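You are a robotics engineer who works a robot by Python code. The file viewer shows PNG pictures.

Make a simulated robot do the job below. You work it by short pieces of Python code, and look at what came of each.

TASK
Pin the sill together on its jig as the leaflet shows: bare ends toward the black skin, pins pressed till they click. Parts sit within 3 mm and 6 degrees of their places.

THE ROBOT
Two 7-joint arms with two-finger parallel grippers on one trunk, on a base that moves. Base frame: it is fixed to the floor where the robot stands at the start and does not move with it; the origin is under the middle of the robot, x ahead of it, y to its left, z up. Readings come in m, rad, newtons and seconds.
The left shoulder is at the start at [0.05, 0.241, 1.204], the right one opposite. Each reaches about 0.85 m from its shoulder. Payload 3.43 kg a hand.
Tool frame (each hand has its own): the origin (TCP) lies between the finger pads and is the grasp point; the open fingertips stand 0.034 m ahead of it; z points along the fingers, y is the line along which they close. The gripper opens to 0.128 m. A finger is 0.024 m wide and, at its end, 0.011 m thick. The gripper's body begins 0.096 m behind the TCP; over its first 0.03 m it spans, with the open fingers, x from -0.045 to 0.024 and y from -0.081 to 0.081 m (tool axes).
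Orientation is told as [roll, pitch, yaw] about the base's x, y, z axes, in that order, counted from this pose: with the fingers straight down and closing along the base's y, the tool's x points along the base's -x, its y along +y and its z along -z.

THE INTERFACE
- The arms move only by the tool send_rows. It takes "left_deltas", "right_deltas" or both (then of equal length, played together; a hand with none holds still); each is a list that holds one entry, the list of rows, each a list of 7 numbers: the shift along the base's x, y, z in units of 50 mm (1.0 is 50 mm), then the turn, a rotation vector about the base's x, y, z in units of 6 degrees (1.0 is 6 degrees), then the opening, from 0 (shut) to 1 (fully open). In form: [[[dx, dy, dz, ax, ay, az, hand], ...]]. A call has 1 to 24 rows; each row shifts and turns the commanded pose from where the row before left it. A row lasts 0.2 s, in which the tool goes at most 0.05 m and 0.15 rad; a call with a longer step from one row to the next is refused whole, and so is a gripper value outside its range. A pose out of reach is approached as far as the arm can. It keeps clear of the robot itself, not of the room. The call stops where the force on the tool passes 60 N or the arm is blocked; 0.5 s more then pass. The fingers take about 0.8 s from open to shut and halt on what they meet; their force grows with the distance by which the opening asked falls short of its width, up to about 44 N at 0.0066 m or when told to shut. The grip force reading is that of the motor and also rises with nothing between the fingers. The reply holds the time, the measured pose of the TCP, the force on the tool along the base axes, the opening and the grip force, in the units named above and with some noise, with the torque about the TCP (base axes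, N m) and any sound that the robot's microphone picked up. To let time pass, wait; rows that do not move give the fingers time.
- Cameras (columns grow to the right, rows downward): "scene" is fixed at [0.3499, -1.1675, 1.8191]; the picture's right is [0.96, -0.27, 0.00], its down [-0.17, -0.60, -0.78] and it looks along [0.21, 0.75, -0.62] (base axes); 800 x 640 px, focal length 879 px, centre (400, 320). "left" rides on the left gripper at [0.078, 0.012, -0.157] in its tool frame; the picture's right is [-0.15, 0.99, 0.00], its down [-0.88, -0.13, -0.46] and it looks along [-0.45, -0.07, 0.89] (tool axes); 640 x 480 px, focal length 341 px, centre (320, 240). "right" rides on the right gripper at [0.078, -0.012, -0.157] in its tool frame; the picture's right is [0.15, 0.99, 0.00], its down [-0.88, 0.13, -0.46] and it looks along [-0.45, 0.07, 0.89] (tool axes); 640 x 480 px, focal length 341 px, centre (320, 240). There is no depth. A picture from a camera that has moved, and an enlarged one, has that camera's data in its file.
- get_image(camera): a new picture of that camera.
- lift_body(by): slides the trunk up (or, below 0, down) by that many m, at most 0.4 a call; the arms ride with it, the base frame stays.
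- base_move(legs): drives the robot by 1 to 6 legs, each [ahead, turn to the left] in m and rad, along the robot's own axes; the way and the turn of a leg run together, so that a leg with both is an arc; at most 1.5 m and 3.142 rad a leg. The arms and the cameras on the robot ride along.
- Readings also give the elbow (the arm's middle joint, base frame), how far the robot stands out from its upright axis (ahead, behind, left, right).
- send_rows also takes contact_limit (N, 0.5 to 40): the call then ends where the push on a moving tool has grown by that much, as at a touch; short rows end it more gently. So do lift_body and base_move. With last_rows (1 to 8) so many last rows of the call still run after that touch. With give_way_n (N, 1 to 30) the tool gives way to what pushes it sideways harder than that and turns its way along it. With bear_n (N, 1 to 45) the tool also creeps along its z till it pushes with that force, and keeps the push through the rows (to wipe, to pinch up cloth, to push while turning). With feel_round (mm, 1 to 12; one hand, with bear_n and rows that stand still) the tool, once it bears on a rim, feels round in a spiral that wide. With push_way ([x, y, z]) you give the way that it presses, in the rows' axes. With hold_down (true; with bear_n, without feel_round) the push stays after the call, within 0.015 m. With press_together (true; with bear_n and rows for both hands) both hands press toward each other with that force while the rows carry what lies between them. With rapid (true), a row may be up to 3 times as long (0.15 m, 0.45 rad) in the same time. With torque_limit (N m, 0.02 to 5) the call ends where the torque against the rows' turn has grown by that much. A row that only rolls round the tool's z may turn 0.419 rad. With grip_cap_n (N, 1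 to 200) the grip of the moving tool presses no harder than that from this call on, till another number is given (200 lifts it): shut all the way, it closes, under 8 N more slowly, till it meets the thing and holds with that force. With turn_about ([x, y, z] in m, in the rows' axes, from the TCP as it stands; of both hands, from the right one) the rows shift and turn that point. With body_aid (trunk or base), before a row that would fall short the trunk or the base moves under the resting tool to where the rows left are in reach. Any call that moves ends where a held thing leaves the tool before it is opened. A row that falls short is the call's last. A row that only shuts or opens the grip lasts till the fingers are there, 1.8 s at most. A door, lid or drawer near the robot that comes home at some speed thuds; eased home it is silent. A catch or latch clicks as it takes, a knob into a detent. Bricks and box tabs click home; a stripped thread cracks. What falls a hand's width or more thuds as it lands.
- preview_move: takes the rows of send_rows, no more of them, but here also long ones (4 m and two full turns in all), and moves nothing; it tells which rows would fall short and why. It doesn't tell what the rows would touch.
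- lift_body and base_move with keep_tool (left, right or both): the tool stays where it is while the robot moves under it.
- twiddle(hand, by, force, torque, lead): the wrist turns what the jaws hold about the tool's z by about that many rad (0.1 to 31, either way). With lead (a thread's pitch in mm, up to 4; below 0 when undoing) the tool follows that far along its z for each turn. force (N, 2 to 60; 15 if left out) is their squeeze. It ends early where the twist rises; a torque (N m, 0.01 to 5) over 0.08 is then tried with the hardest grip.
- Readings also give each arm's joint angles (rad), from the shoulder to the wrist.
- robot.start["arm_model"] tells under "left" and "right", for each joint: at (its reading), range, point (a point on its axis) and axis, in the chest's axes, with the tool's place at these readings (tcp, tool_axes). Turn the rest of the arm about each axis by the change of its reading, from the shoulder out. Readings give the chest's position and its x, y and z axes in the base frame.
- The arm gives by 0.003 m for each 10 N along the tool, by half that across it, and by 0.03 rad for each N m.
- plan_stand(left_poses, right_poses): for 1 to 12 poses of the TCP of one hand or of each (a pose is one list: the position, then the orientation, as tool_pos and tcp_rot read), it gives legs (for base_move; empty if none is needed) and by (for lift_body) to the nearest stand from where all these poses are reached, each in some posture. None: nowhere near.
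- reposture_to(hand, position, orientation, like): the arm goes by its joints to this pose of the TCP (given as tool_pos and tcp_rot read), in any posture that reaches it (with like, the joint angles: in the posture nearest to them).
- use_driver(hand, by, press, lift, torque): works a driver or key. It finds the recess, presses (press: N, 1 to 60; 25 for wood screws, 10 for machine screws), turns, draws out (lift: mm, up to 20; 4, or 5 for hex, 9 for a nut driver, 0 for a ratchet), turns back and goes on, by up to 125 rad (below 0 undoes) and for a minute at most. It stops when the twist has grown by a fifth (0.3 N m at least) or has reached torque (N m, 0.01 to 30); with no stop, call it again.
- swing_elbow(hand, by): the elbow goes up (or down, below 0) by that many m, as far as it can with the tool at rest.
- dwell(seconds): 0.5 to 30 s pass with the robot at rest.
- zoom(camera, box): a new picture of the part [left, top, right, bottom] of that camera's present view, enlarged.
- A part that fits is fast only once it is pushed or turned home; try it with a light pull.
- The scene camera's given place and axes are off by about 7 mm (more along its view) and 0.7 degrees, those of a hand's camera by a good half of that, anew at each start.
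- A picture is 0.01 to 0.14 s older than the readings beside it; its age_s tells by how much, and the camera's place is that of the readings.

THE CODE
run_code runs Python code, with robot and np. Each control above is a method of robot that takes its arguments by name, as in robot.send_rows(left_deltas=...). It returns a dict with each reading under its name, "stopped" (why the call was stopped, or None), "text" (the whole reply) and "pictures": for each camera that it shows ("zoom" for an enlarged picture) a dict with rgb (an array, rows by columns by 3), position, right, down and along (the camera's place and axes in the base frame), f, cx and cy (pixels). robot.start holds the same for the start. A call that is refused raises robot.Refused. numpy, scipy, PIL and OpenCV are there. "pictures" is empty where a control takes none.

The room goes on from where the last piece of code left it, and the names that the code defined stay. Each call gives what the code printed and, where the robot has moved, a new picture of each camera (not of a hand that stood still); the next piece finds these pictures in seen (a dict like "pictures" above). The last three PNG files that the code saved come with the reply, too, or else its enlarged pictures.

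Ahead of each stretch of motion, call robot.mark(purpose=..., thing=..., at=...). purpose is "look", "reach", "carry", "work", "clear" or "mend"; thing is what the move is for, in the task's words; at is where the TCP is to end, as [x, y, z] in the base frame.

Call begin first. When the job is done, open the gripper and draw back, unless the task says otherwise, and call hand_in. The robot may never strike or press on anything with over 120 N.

Request:
begin()

```text
The code runs in /workdir/runs/start0.
t: 0.0
left_tool_pos: [0.4973, 0.1061, 1.1636]
left_tcp_rot: [0.0, -0.001, 0.002]
left_ft_force: [1.0, 0.0, -0.6]
left_wrist_torque: [0.02, 0.02, 0.0]
left_opening: 0.128
left_grasp_force: 0.2
left_joint angles: [2.135, 0.36, -1.813, 1.319, -1.058, 1.674, -2.218]
left_elbow: [0.3039, 0.3346, 1.357]
right_tool_pos: [0.3664, -0.2442, 1.2178]
right_tcp_rot: [0.001, -0.001, -0.002]
right_ft_force: [0.3, 0.4, -0.4]
right_wrist_torque: [0.03, 0.02, 0.02]
right_opening: 0.1279
right_grasp_force: 0.0
right_joint angles: [-0.433, 2.335, 0.951, 1.836, 2.328, -1.686, 0.831]
right_elbow: [0.1571, -0.4535, 1.4023]
trunk travel left (down, up): [-0.375, 0.026]
robot x, y, heading: [-0.0014, -0.0002, -0.001]
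stands out: [0.545, 0.28, 0.402, 0.527]
chest position: [-0.0005, 0.0002, 1.203]
chest axes: [[1.0, 0.0, 0.0], [0.0, 1.0, 0.0], [0.0, 0.0, 1.0]]
at 0 s; pictures: scene, right, left
```

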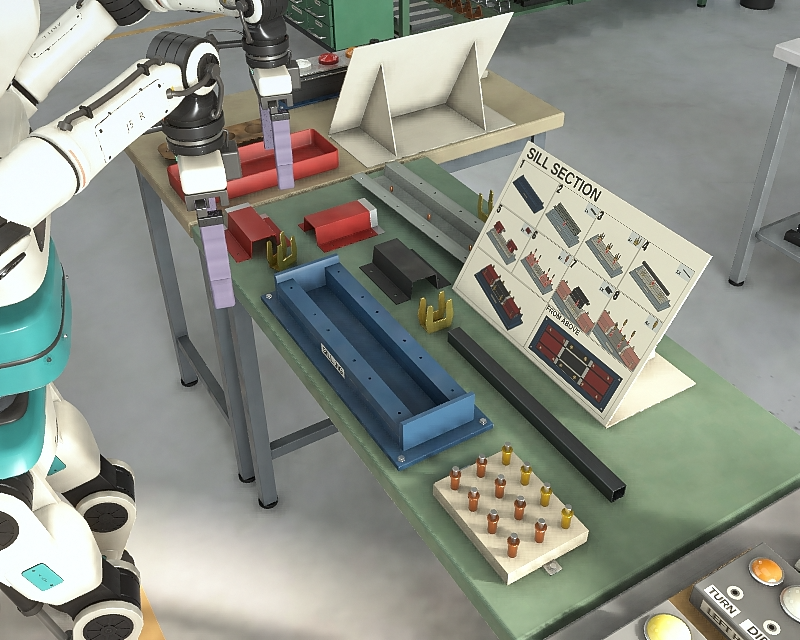

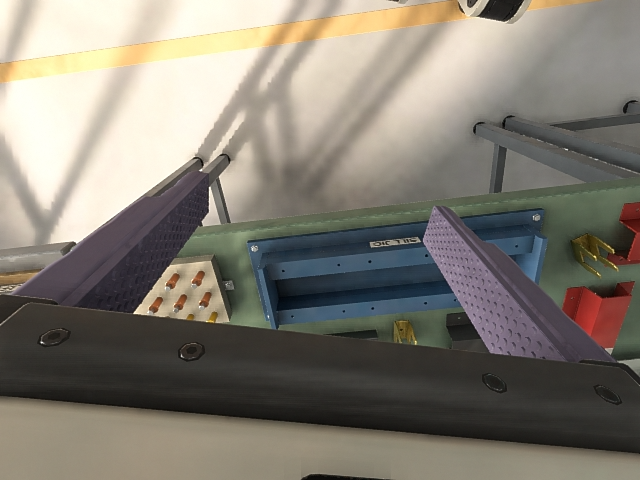

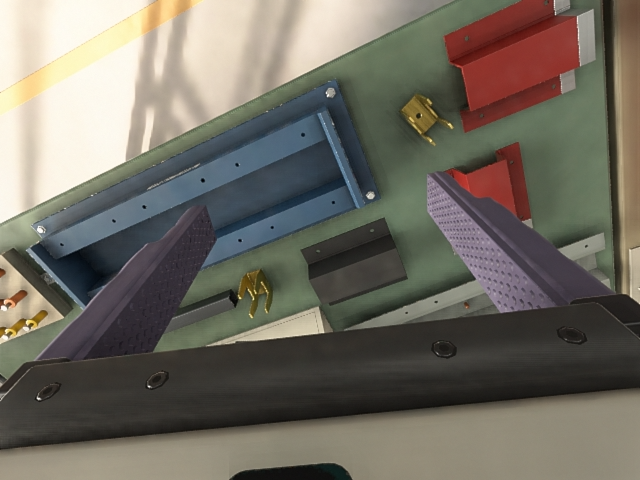

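```python
r=robot.zoom(camera="scene", box=[440,130,720,430])
print(r['text'])
print(robot.start.keys())
for k,v in robot.start['pictures'].items():
    print(k,{a:b for a,b in v.items() if a!='rgb'})
print(robot.start['arm_model'])
```

```text
2.13 times; it has an f, cx and cy of its own
dict_keys(['stopped', 'text', 't', 'left_tool_pos', 'left_tcp_rot', 'left_ft_force', 'left_wrist_torque', 'left_opening', 'left_grasp_force', 'left_joint angles', 'left_elbow', 'right_tool_pos', 'right_tcp_rot', 'right_ft_force', 'right_wrist_torque', 'right_opening', 'right_grasp_force', 'right_joint angles', 'right_elbow', 'trunk travel left (down, up)', 'robot x, y, heading', 'stands out', 'chest position', 'chest axes', 'pictures', 'arm_model'])
scene {'position': array([ 0.3499, -1.1675,  1.8191]), 'right': array([ 0.9632, -0.2689,  0.    ]), 'down': array([-0.1672, -0.5989, -0.7832]), 'along': array([ 0.2106,  0.7543, -0.6218]), 'f': 879.2, 'cx': 400.0, 'cy': 320.0, 'age_s': 0.023}
right {'position': array([ 0.2885, -0.256 ,  1.3738]), 'right': array([-1.448e-01,  9.894e-01,  6.000e-04]), 'down': array([0.8805, 0.1286, 0.4562]), 'along': array([ 0.4514,  0.0665, -0.8899]), 'f': 341.2, 'cx': 320.0, 'cy': 240.0, 'age_s': 0.031}
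left {'position': array([0.4192, 0.1181, 1.3213]), 'right': array([1.446e-01, 9.895e-01, 1.000e-04]), 'down': array([ 0.881 , -0.1288,  0.4552]), 'along': array([ 0.4504, -0.0657, -0.8904]), 'f': 341.2, 'cx': 320.0, 'cy': 240.0, 'age_s': 0.047}
{'left': {'at': [2.13436, 0.36006, -1.81375, 1.31999, -1.05697, 1.67395, -2.21814], 'range': [[-1.15192, 2.96706], [-0.40143, 2.56563], [-2.56563, 2.56563], [0.03491, 2.51327], [-2.86234, 2.86234], [-2.00713, 2.00713], [-3.00197, 3.00197]], 'point': [[0.05, 0.1767, 0.0], [0.05, 0.2411, 0.0], [0.1236, 0.2739, 0.0465], [0.3036, 0.3322, 0.1546], [0.3745, 0.2675, 0.1744], [0.4971, 0.1058, 0.1956], [0.4972, 0.1057, 0.1406]], 'axis': [[0.0, -1.0, 0.0], [-0.5343, 0.0, 0.8453], [-0.7911, -0.3523, -0.5], [0.4469, 0.2251, -0.8658], [-0.6008, 0.7926, -0.1041], [0.7968, 0.6042, 0.0007], [-0.0013, 0.0005, 1.0]], 'slides': [False, False, False, False, False, False, False], 'tcp': [0.4974, 0.1057, -0.0404], 'tool_axes': [[-1.0, -0.0013, -0.0013], [-0.0013, 1.0, -0.0005], [0.0013, -0.0005, -1.0]]}, 'right': {'at': [-0.43214, 2.33473, 0.95086, 1.83556, 2.32775, -1.68616, 0.8306], 'range': [[-1.15192, 2.96706], [-0.40143, 2.56563], [-2.56563, 2.56563], [0.03491, 2.51327], [-2.86234, 2.86234], [-2.00713, 2.00713], [-3.00197, 3.00197]], 'point': [[0.05, -0.1768, 0.0], [0.05, -0.2412, 0.0], [0.0769, -0.3083, 0.0584], [0.1553, -0.4538, 0.2005], [0.2293, -0.3944, 0.2253], [0.3662, -0.245, 0.249], [0.3662, -0.245, 0.194]], 'axis': [[0.0, -1.0, 0.0], [-0.9081, 0.0, 0.4188], [0.2897, -0.7221, 0.6282], [-0.5634, 0.4019, 0.7218], [0.6709, 0.7324, 0.116], [0.7374, -0.6755, 0.0003], [0.0007, 0.0004, -1.0]], 'slides': [False, False, False, False, False, False, False], 'tcp': [0.3664, -0.2449, 0.013], 'tool_axes': [[-1.0, 0.0014, -0.0007], [0.0014, 1.0, 0.0004],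 [0.0007, 0.0004, -1.0]]}}
at 0 s; pictures: 002_zoom.png
```

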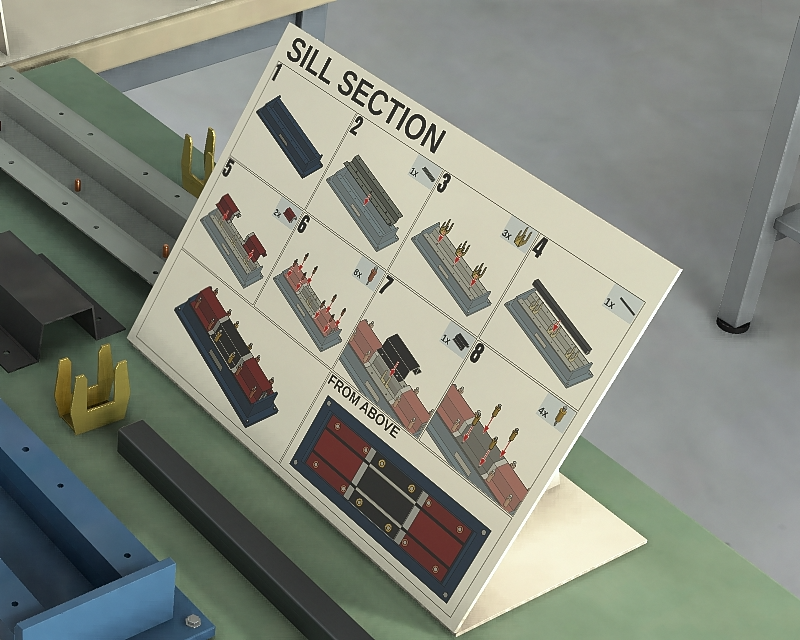

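```python
import cv2
from PIL import Image
def save(name,a): Image.fromarray(np.ascontiguousarray(a).astype(np.uint8)).save(name)
def zoom(cam,box):
    return robot.zoom(camera=cam, box=[float(b) for b in box])['pictures']['zoom']
# mosaic of the scene camera at 6x
def mosaic(cam,box,W=800,H=640,s=6):
    x0,y0,x1,y1=box
    out=np.zeros(((y1-y0)*s,(x1-x0)*s,3),np.uint8)
    tw,th=120,96
    if cam!='scene': tw,th=96,72
    for yy in range(y0,y1,th-6):
        for xx in range(x0,x1,tw-6):
            xa=min(xx,W-tw); ya=min(yy,H-th)
            z=zoom(cam,[xa,ya,xa+tw,ya+th])
            base=robot.start['pictures'][cam]
            k=z['f']/base['f']
            # base px u -> zoom px: (u-cx)*k+zcx
            a=k/s
            M=np.array([[a,0,(x0-base['cx'])*k+z['cx']+0.5*a-0.5],[0,a,(y0-base['cy'])*k+z['cy']+0.5*a-0.5]])
            w=cv2.warpAffine(z['rgb'],M,(out.shape[1],out.shape[0]),flags=cv2.INTER_LINEAR|cv2.WARP_INVERSE_MAP)
            m=cv2.warpAffine(np.full(z['rgb'].shape[:2],255,np.uint8),M,(out.shape[1],out.shape[0]),flags=cv2.INTER_LINEAR|cv2.WARP_INVERSE_MAP)
            out[m==255]=w[m==255]
    return out
z=zoom('scene',[440,130,560,226]); print({a:b for a,b in z.items() if a!='rgb'},z['rgb'].shape)
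mo=mosaic('scene',[440,130,720,436])
src=(np.float32([[529,140],[713,257],[607,427],[453,288]])-[440,130])*6
src=np.float32(src)
Wd,Hd=2000,1500
Hm=cv2.getPerspectiveTransform(src,np.float32([[0,0],[Wd,0],[Wd,Hd],[0,Hd]]))
leaf=cv2.warpPerspective(mo,Hm,(Wd,Hd),flags=cv2.INTER_CUBIC)
save('leaf.png',leaf)
```

```text
{'position': array([ 0.3499, -1.1675,  1.8191]), 'right': array([ 0.9632, -0.2689,  0.    ]), 'down': array([-0.1672, -0.5989, -0.7832]), 'along': array([ 0.2106,  0.7543, -0.6218]), 'f': 5861.3, 'cx': -266.7, 'cy': 1266.7, 'age_s': 0.023} (640, 800, 3)
at 0 s; pictures: leaf.png
```

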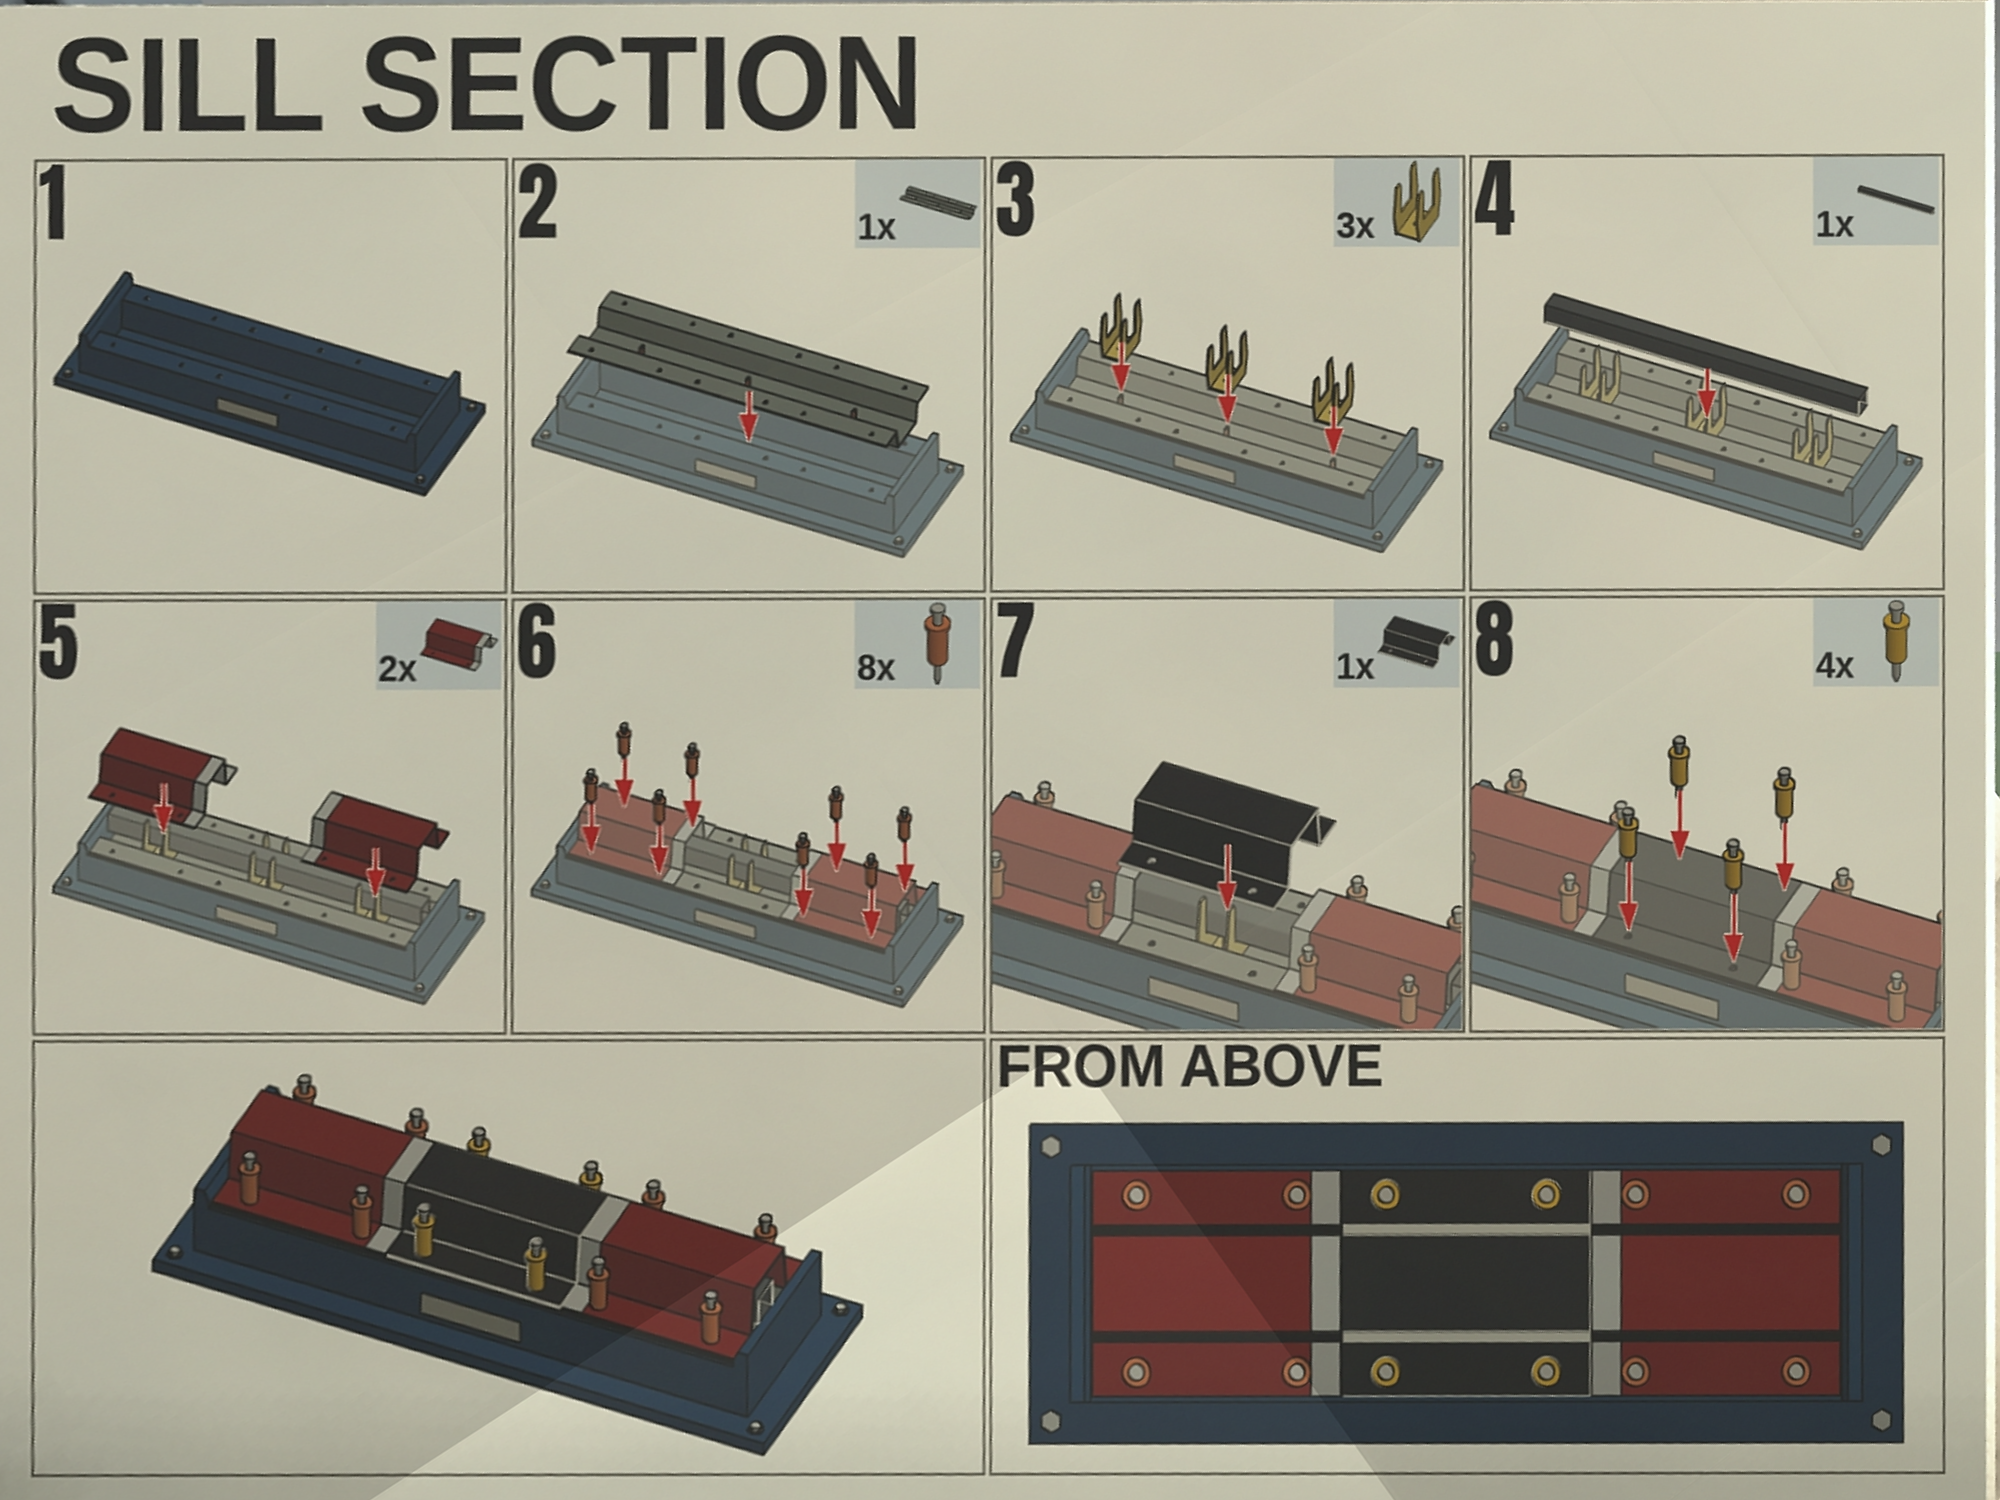

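```python
S0=mosaic('scene',[0,0,800,640]) 
print(S0.shape)
def crop(img,box,s=6,out=None,k=1):
    a=img[box[1]*s:box[3]*s,box[0]*s:box[2]*s]
    if k!=1: a=cv2.resize(a,None,fx=k,fy=k,interpolation=cv2.INTER_AREA if k<1 else cv2.INTER_CUBIC)
    if out: save(out,a)
    return a
crop(S0,[210,150,510,350],out='a.png')
crop(S0,[250,240,510,480],out='b.png')
crop(S0,[420,400,640,600],out='c.png')
```

```text
(3840, 4800, 3)
at 0 s; pictures: a.png, b.png, c.png
```

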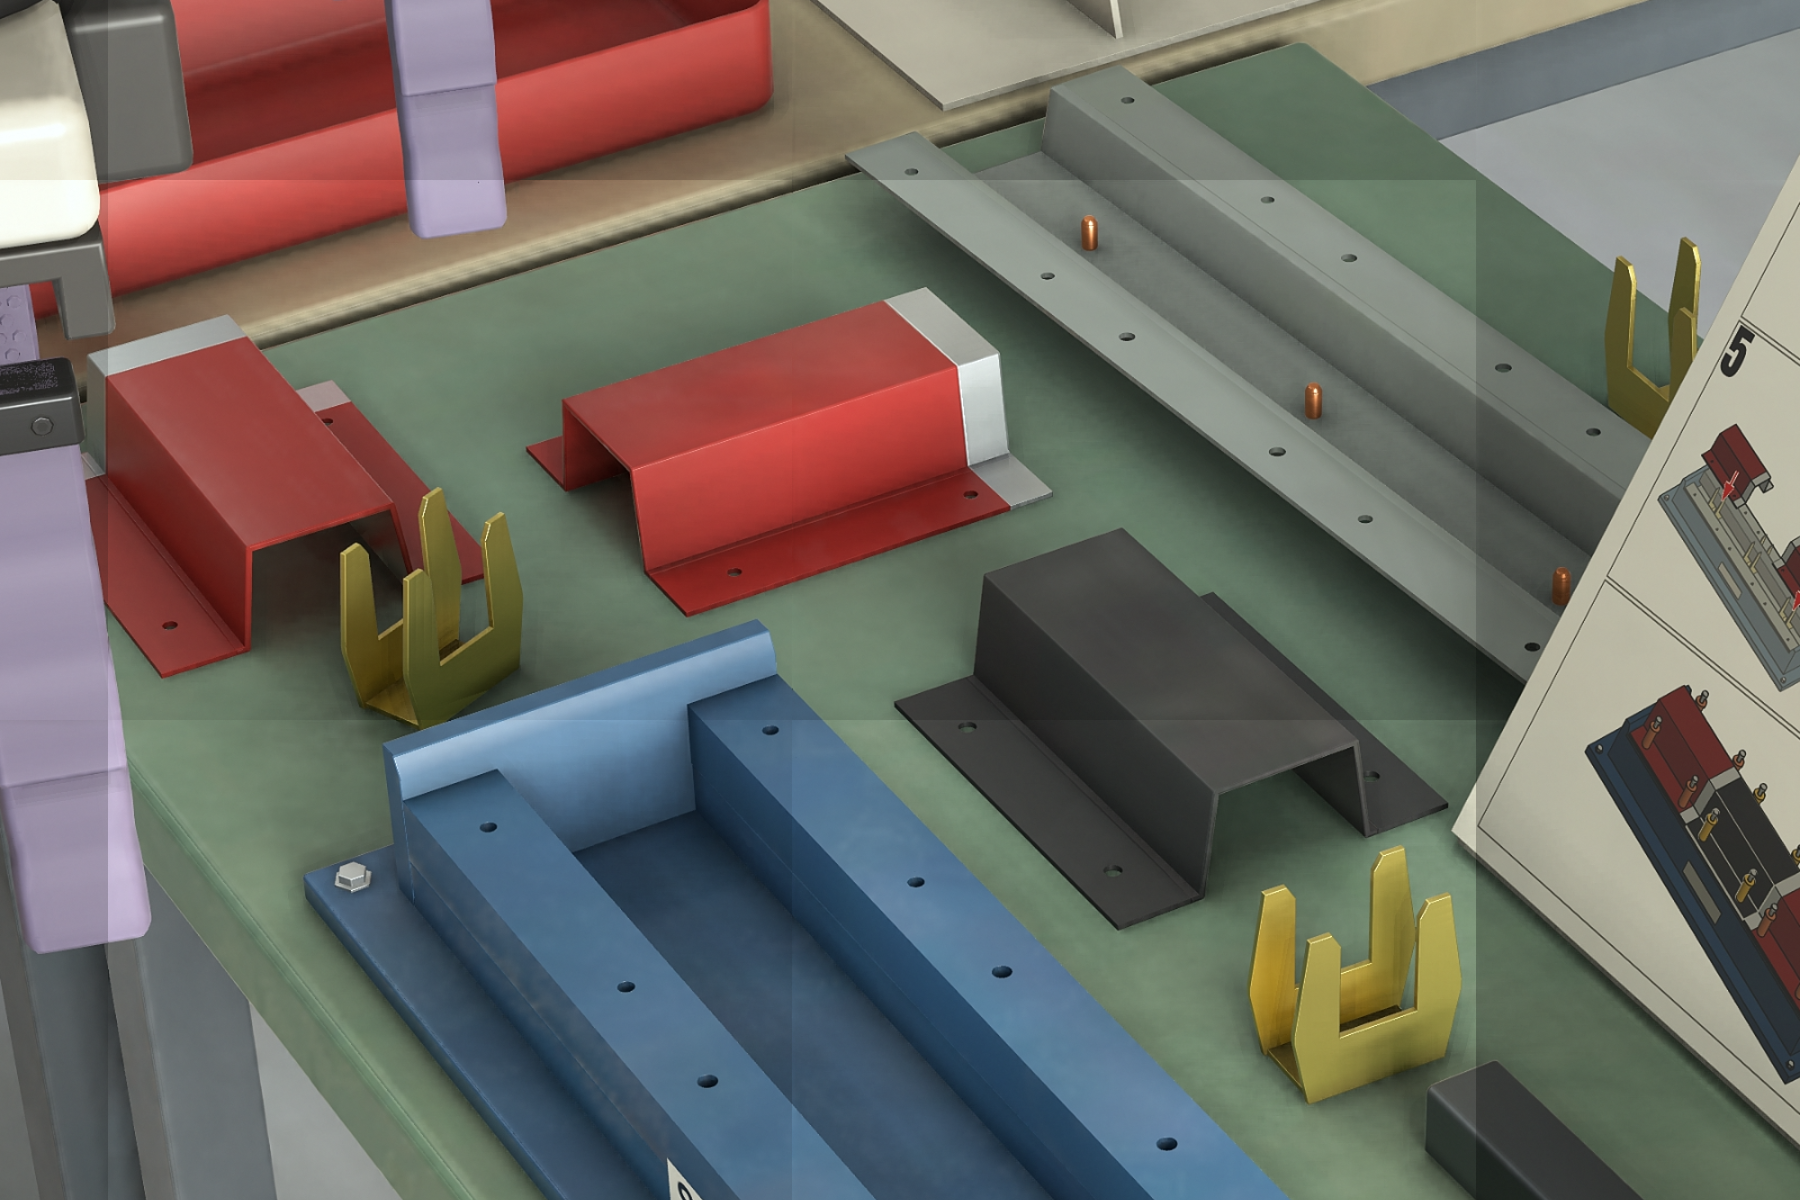

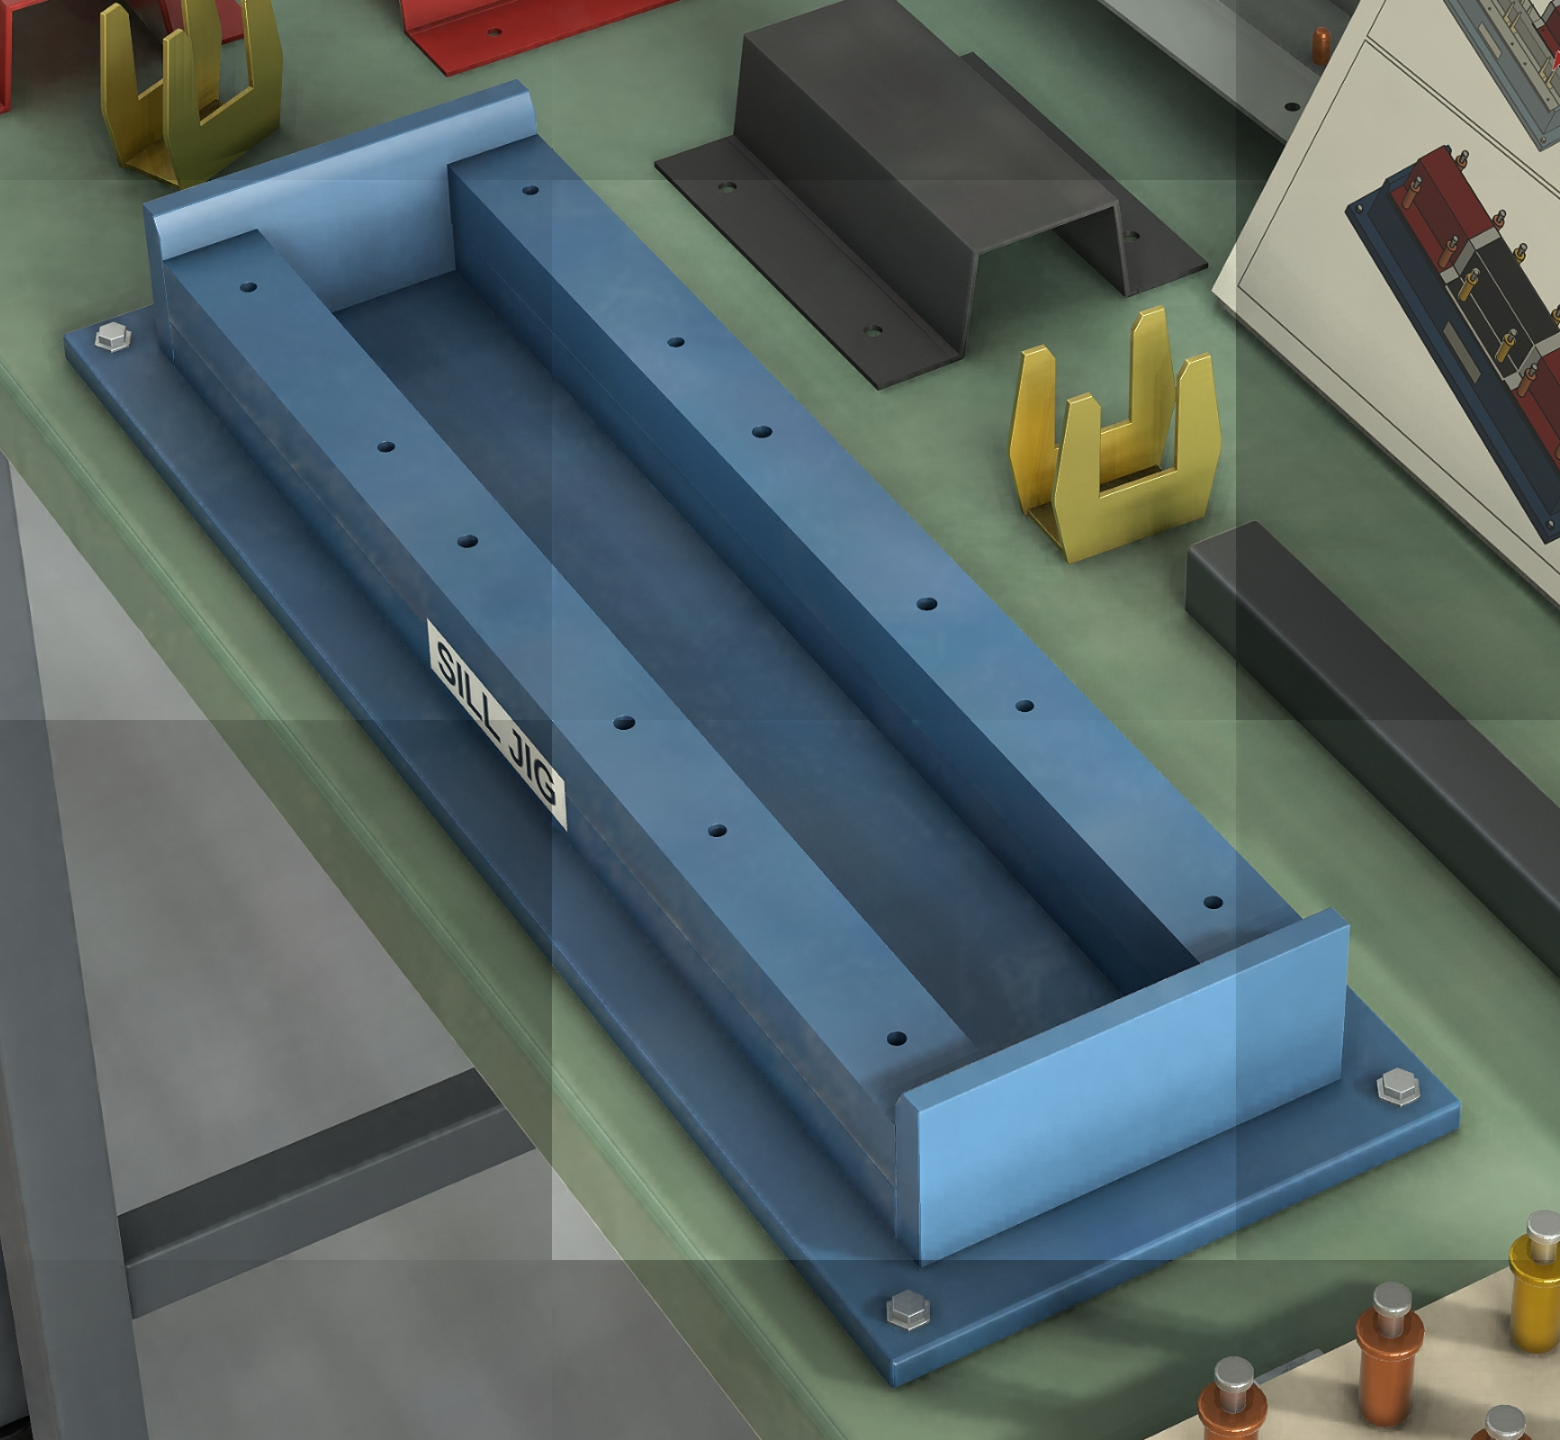

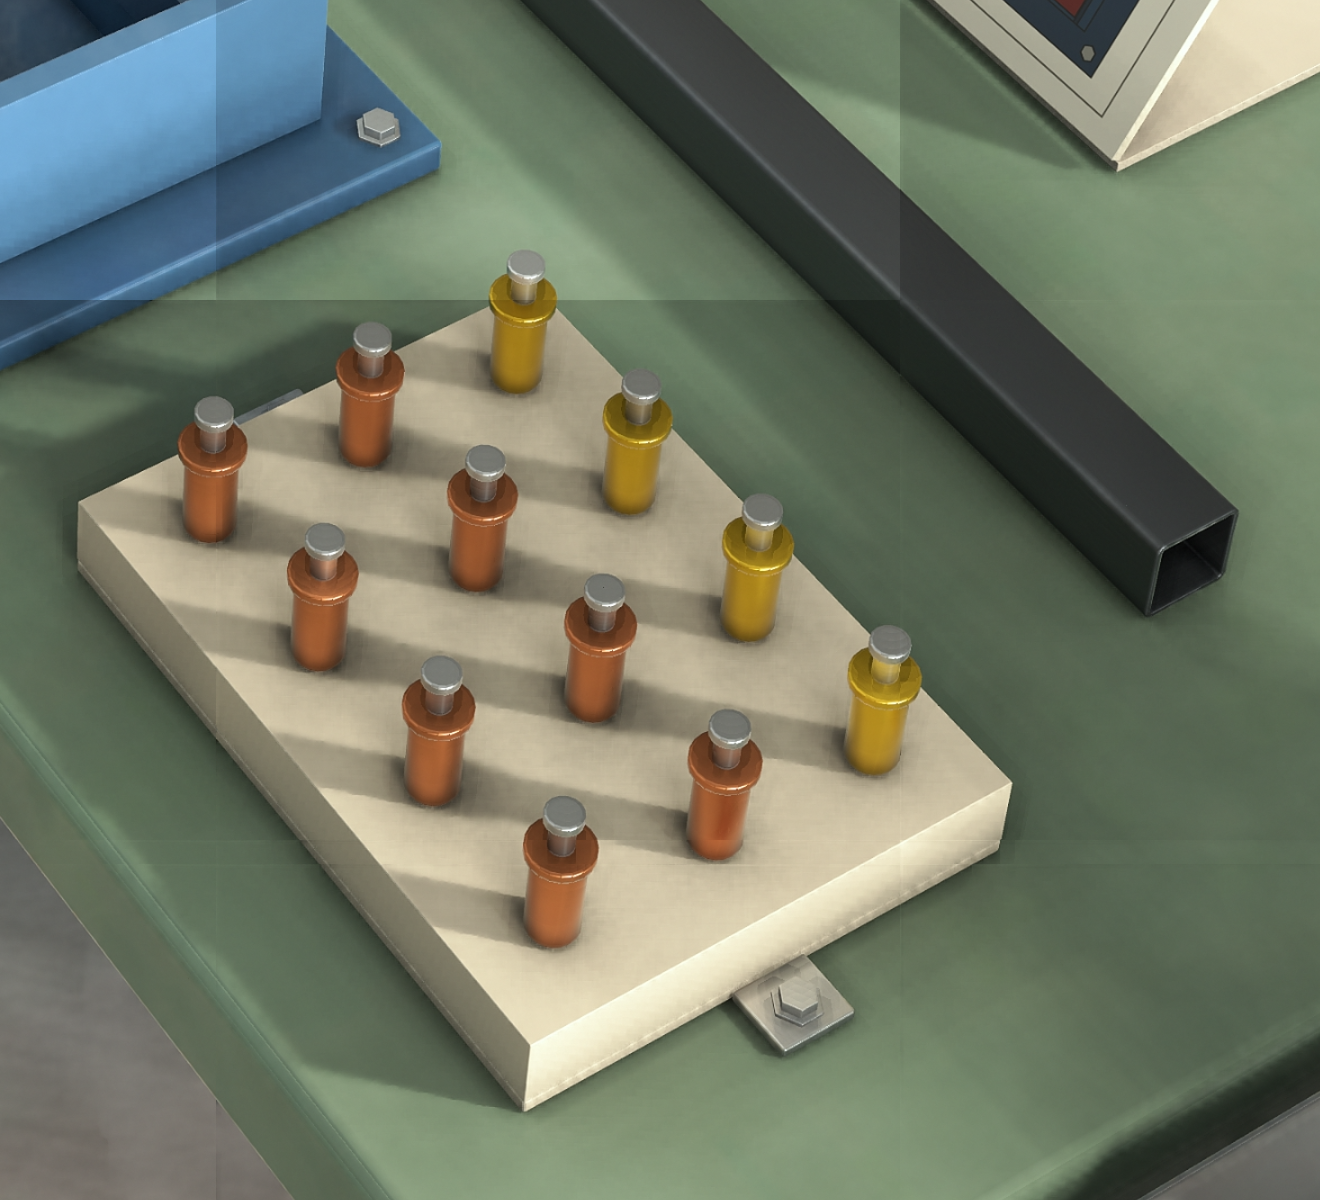

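```python
L0=mosaic('left',[0,0,640,360],W=640,H=480)
R0=mosaic('right',[0,180,640,380],W=640,H=480)
save('a.png',cv2.resize(L0[:, 300*6:],None,fx=2/3,fy=2/3,interpolation=cv2.INTER_AREA))
save('b.png',cv2.resize(L0[60*6:, :390*6],None,fx=2/3,fy=2/3,interpolation=cv2.INTER_AREA))
save('c.png',cv2.resize(R0[:, 120*6:],None,fx=2/3,fy=2/3,interpolation=cv2.INTER_AREA))
z=zoom('left',[100,100,196,172]); print({a:b for a,b in z.items() if a!='rgb'},z['rgb'].shape)
```

```text
{'position': array([0.4192, 0.1181, 1.3213]), 'right': array([1.446e-01, 9.895e-01, 1.000e-04]), 'down': array([ 0.881 , -0.1288,  0.4552]), 'along': array([ 0.4504, -0.0657, -0.8904]), 'f': 2274.5, 'cx': 1466.7, 'cy': 933.3, 'age_s': 0.047} (480, 640, 3)
at 0 s; pictures: a.png, b.png
```

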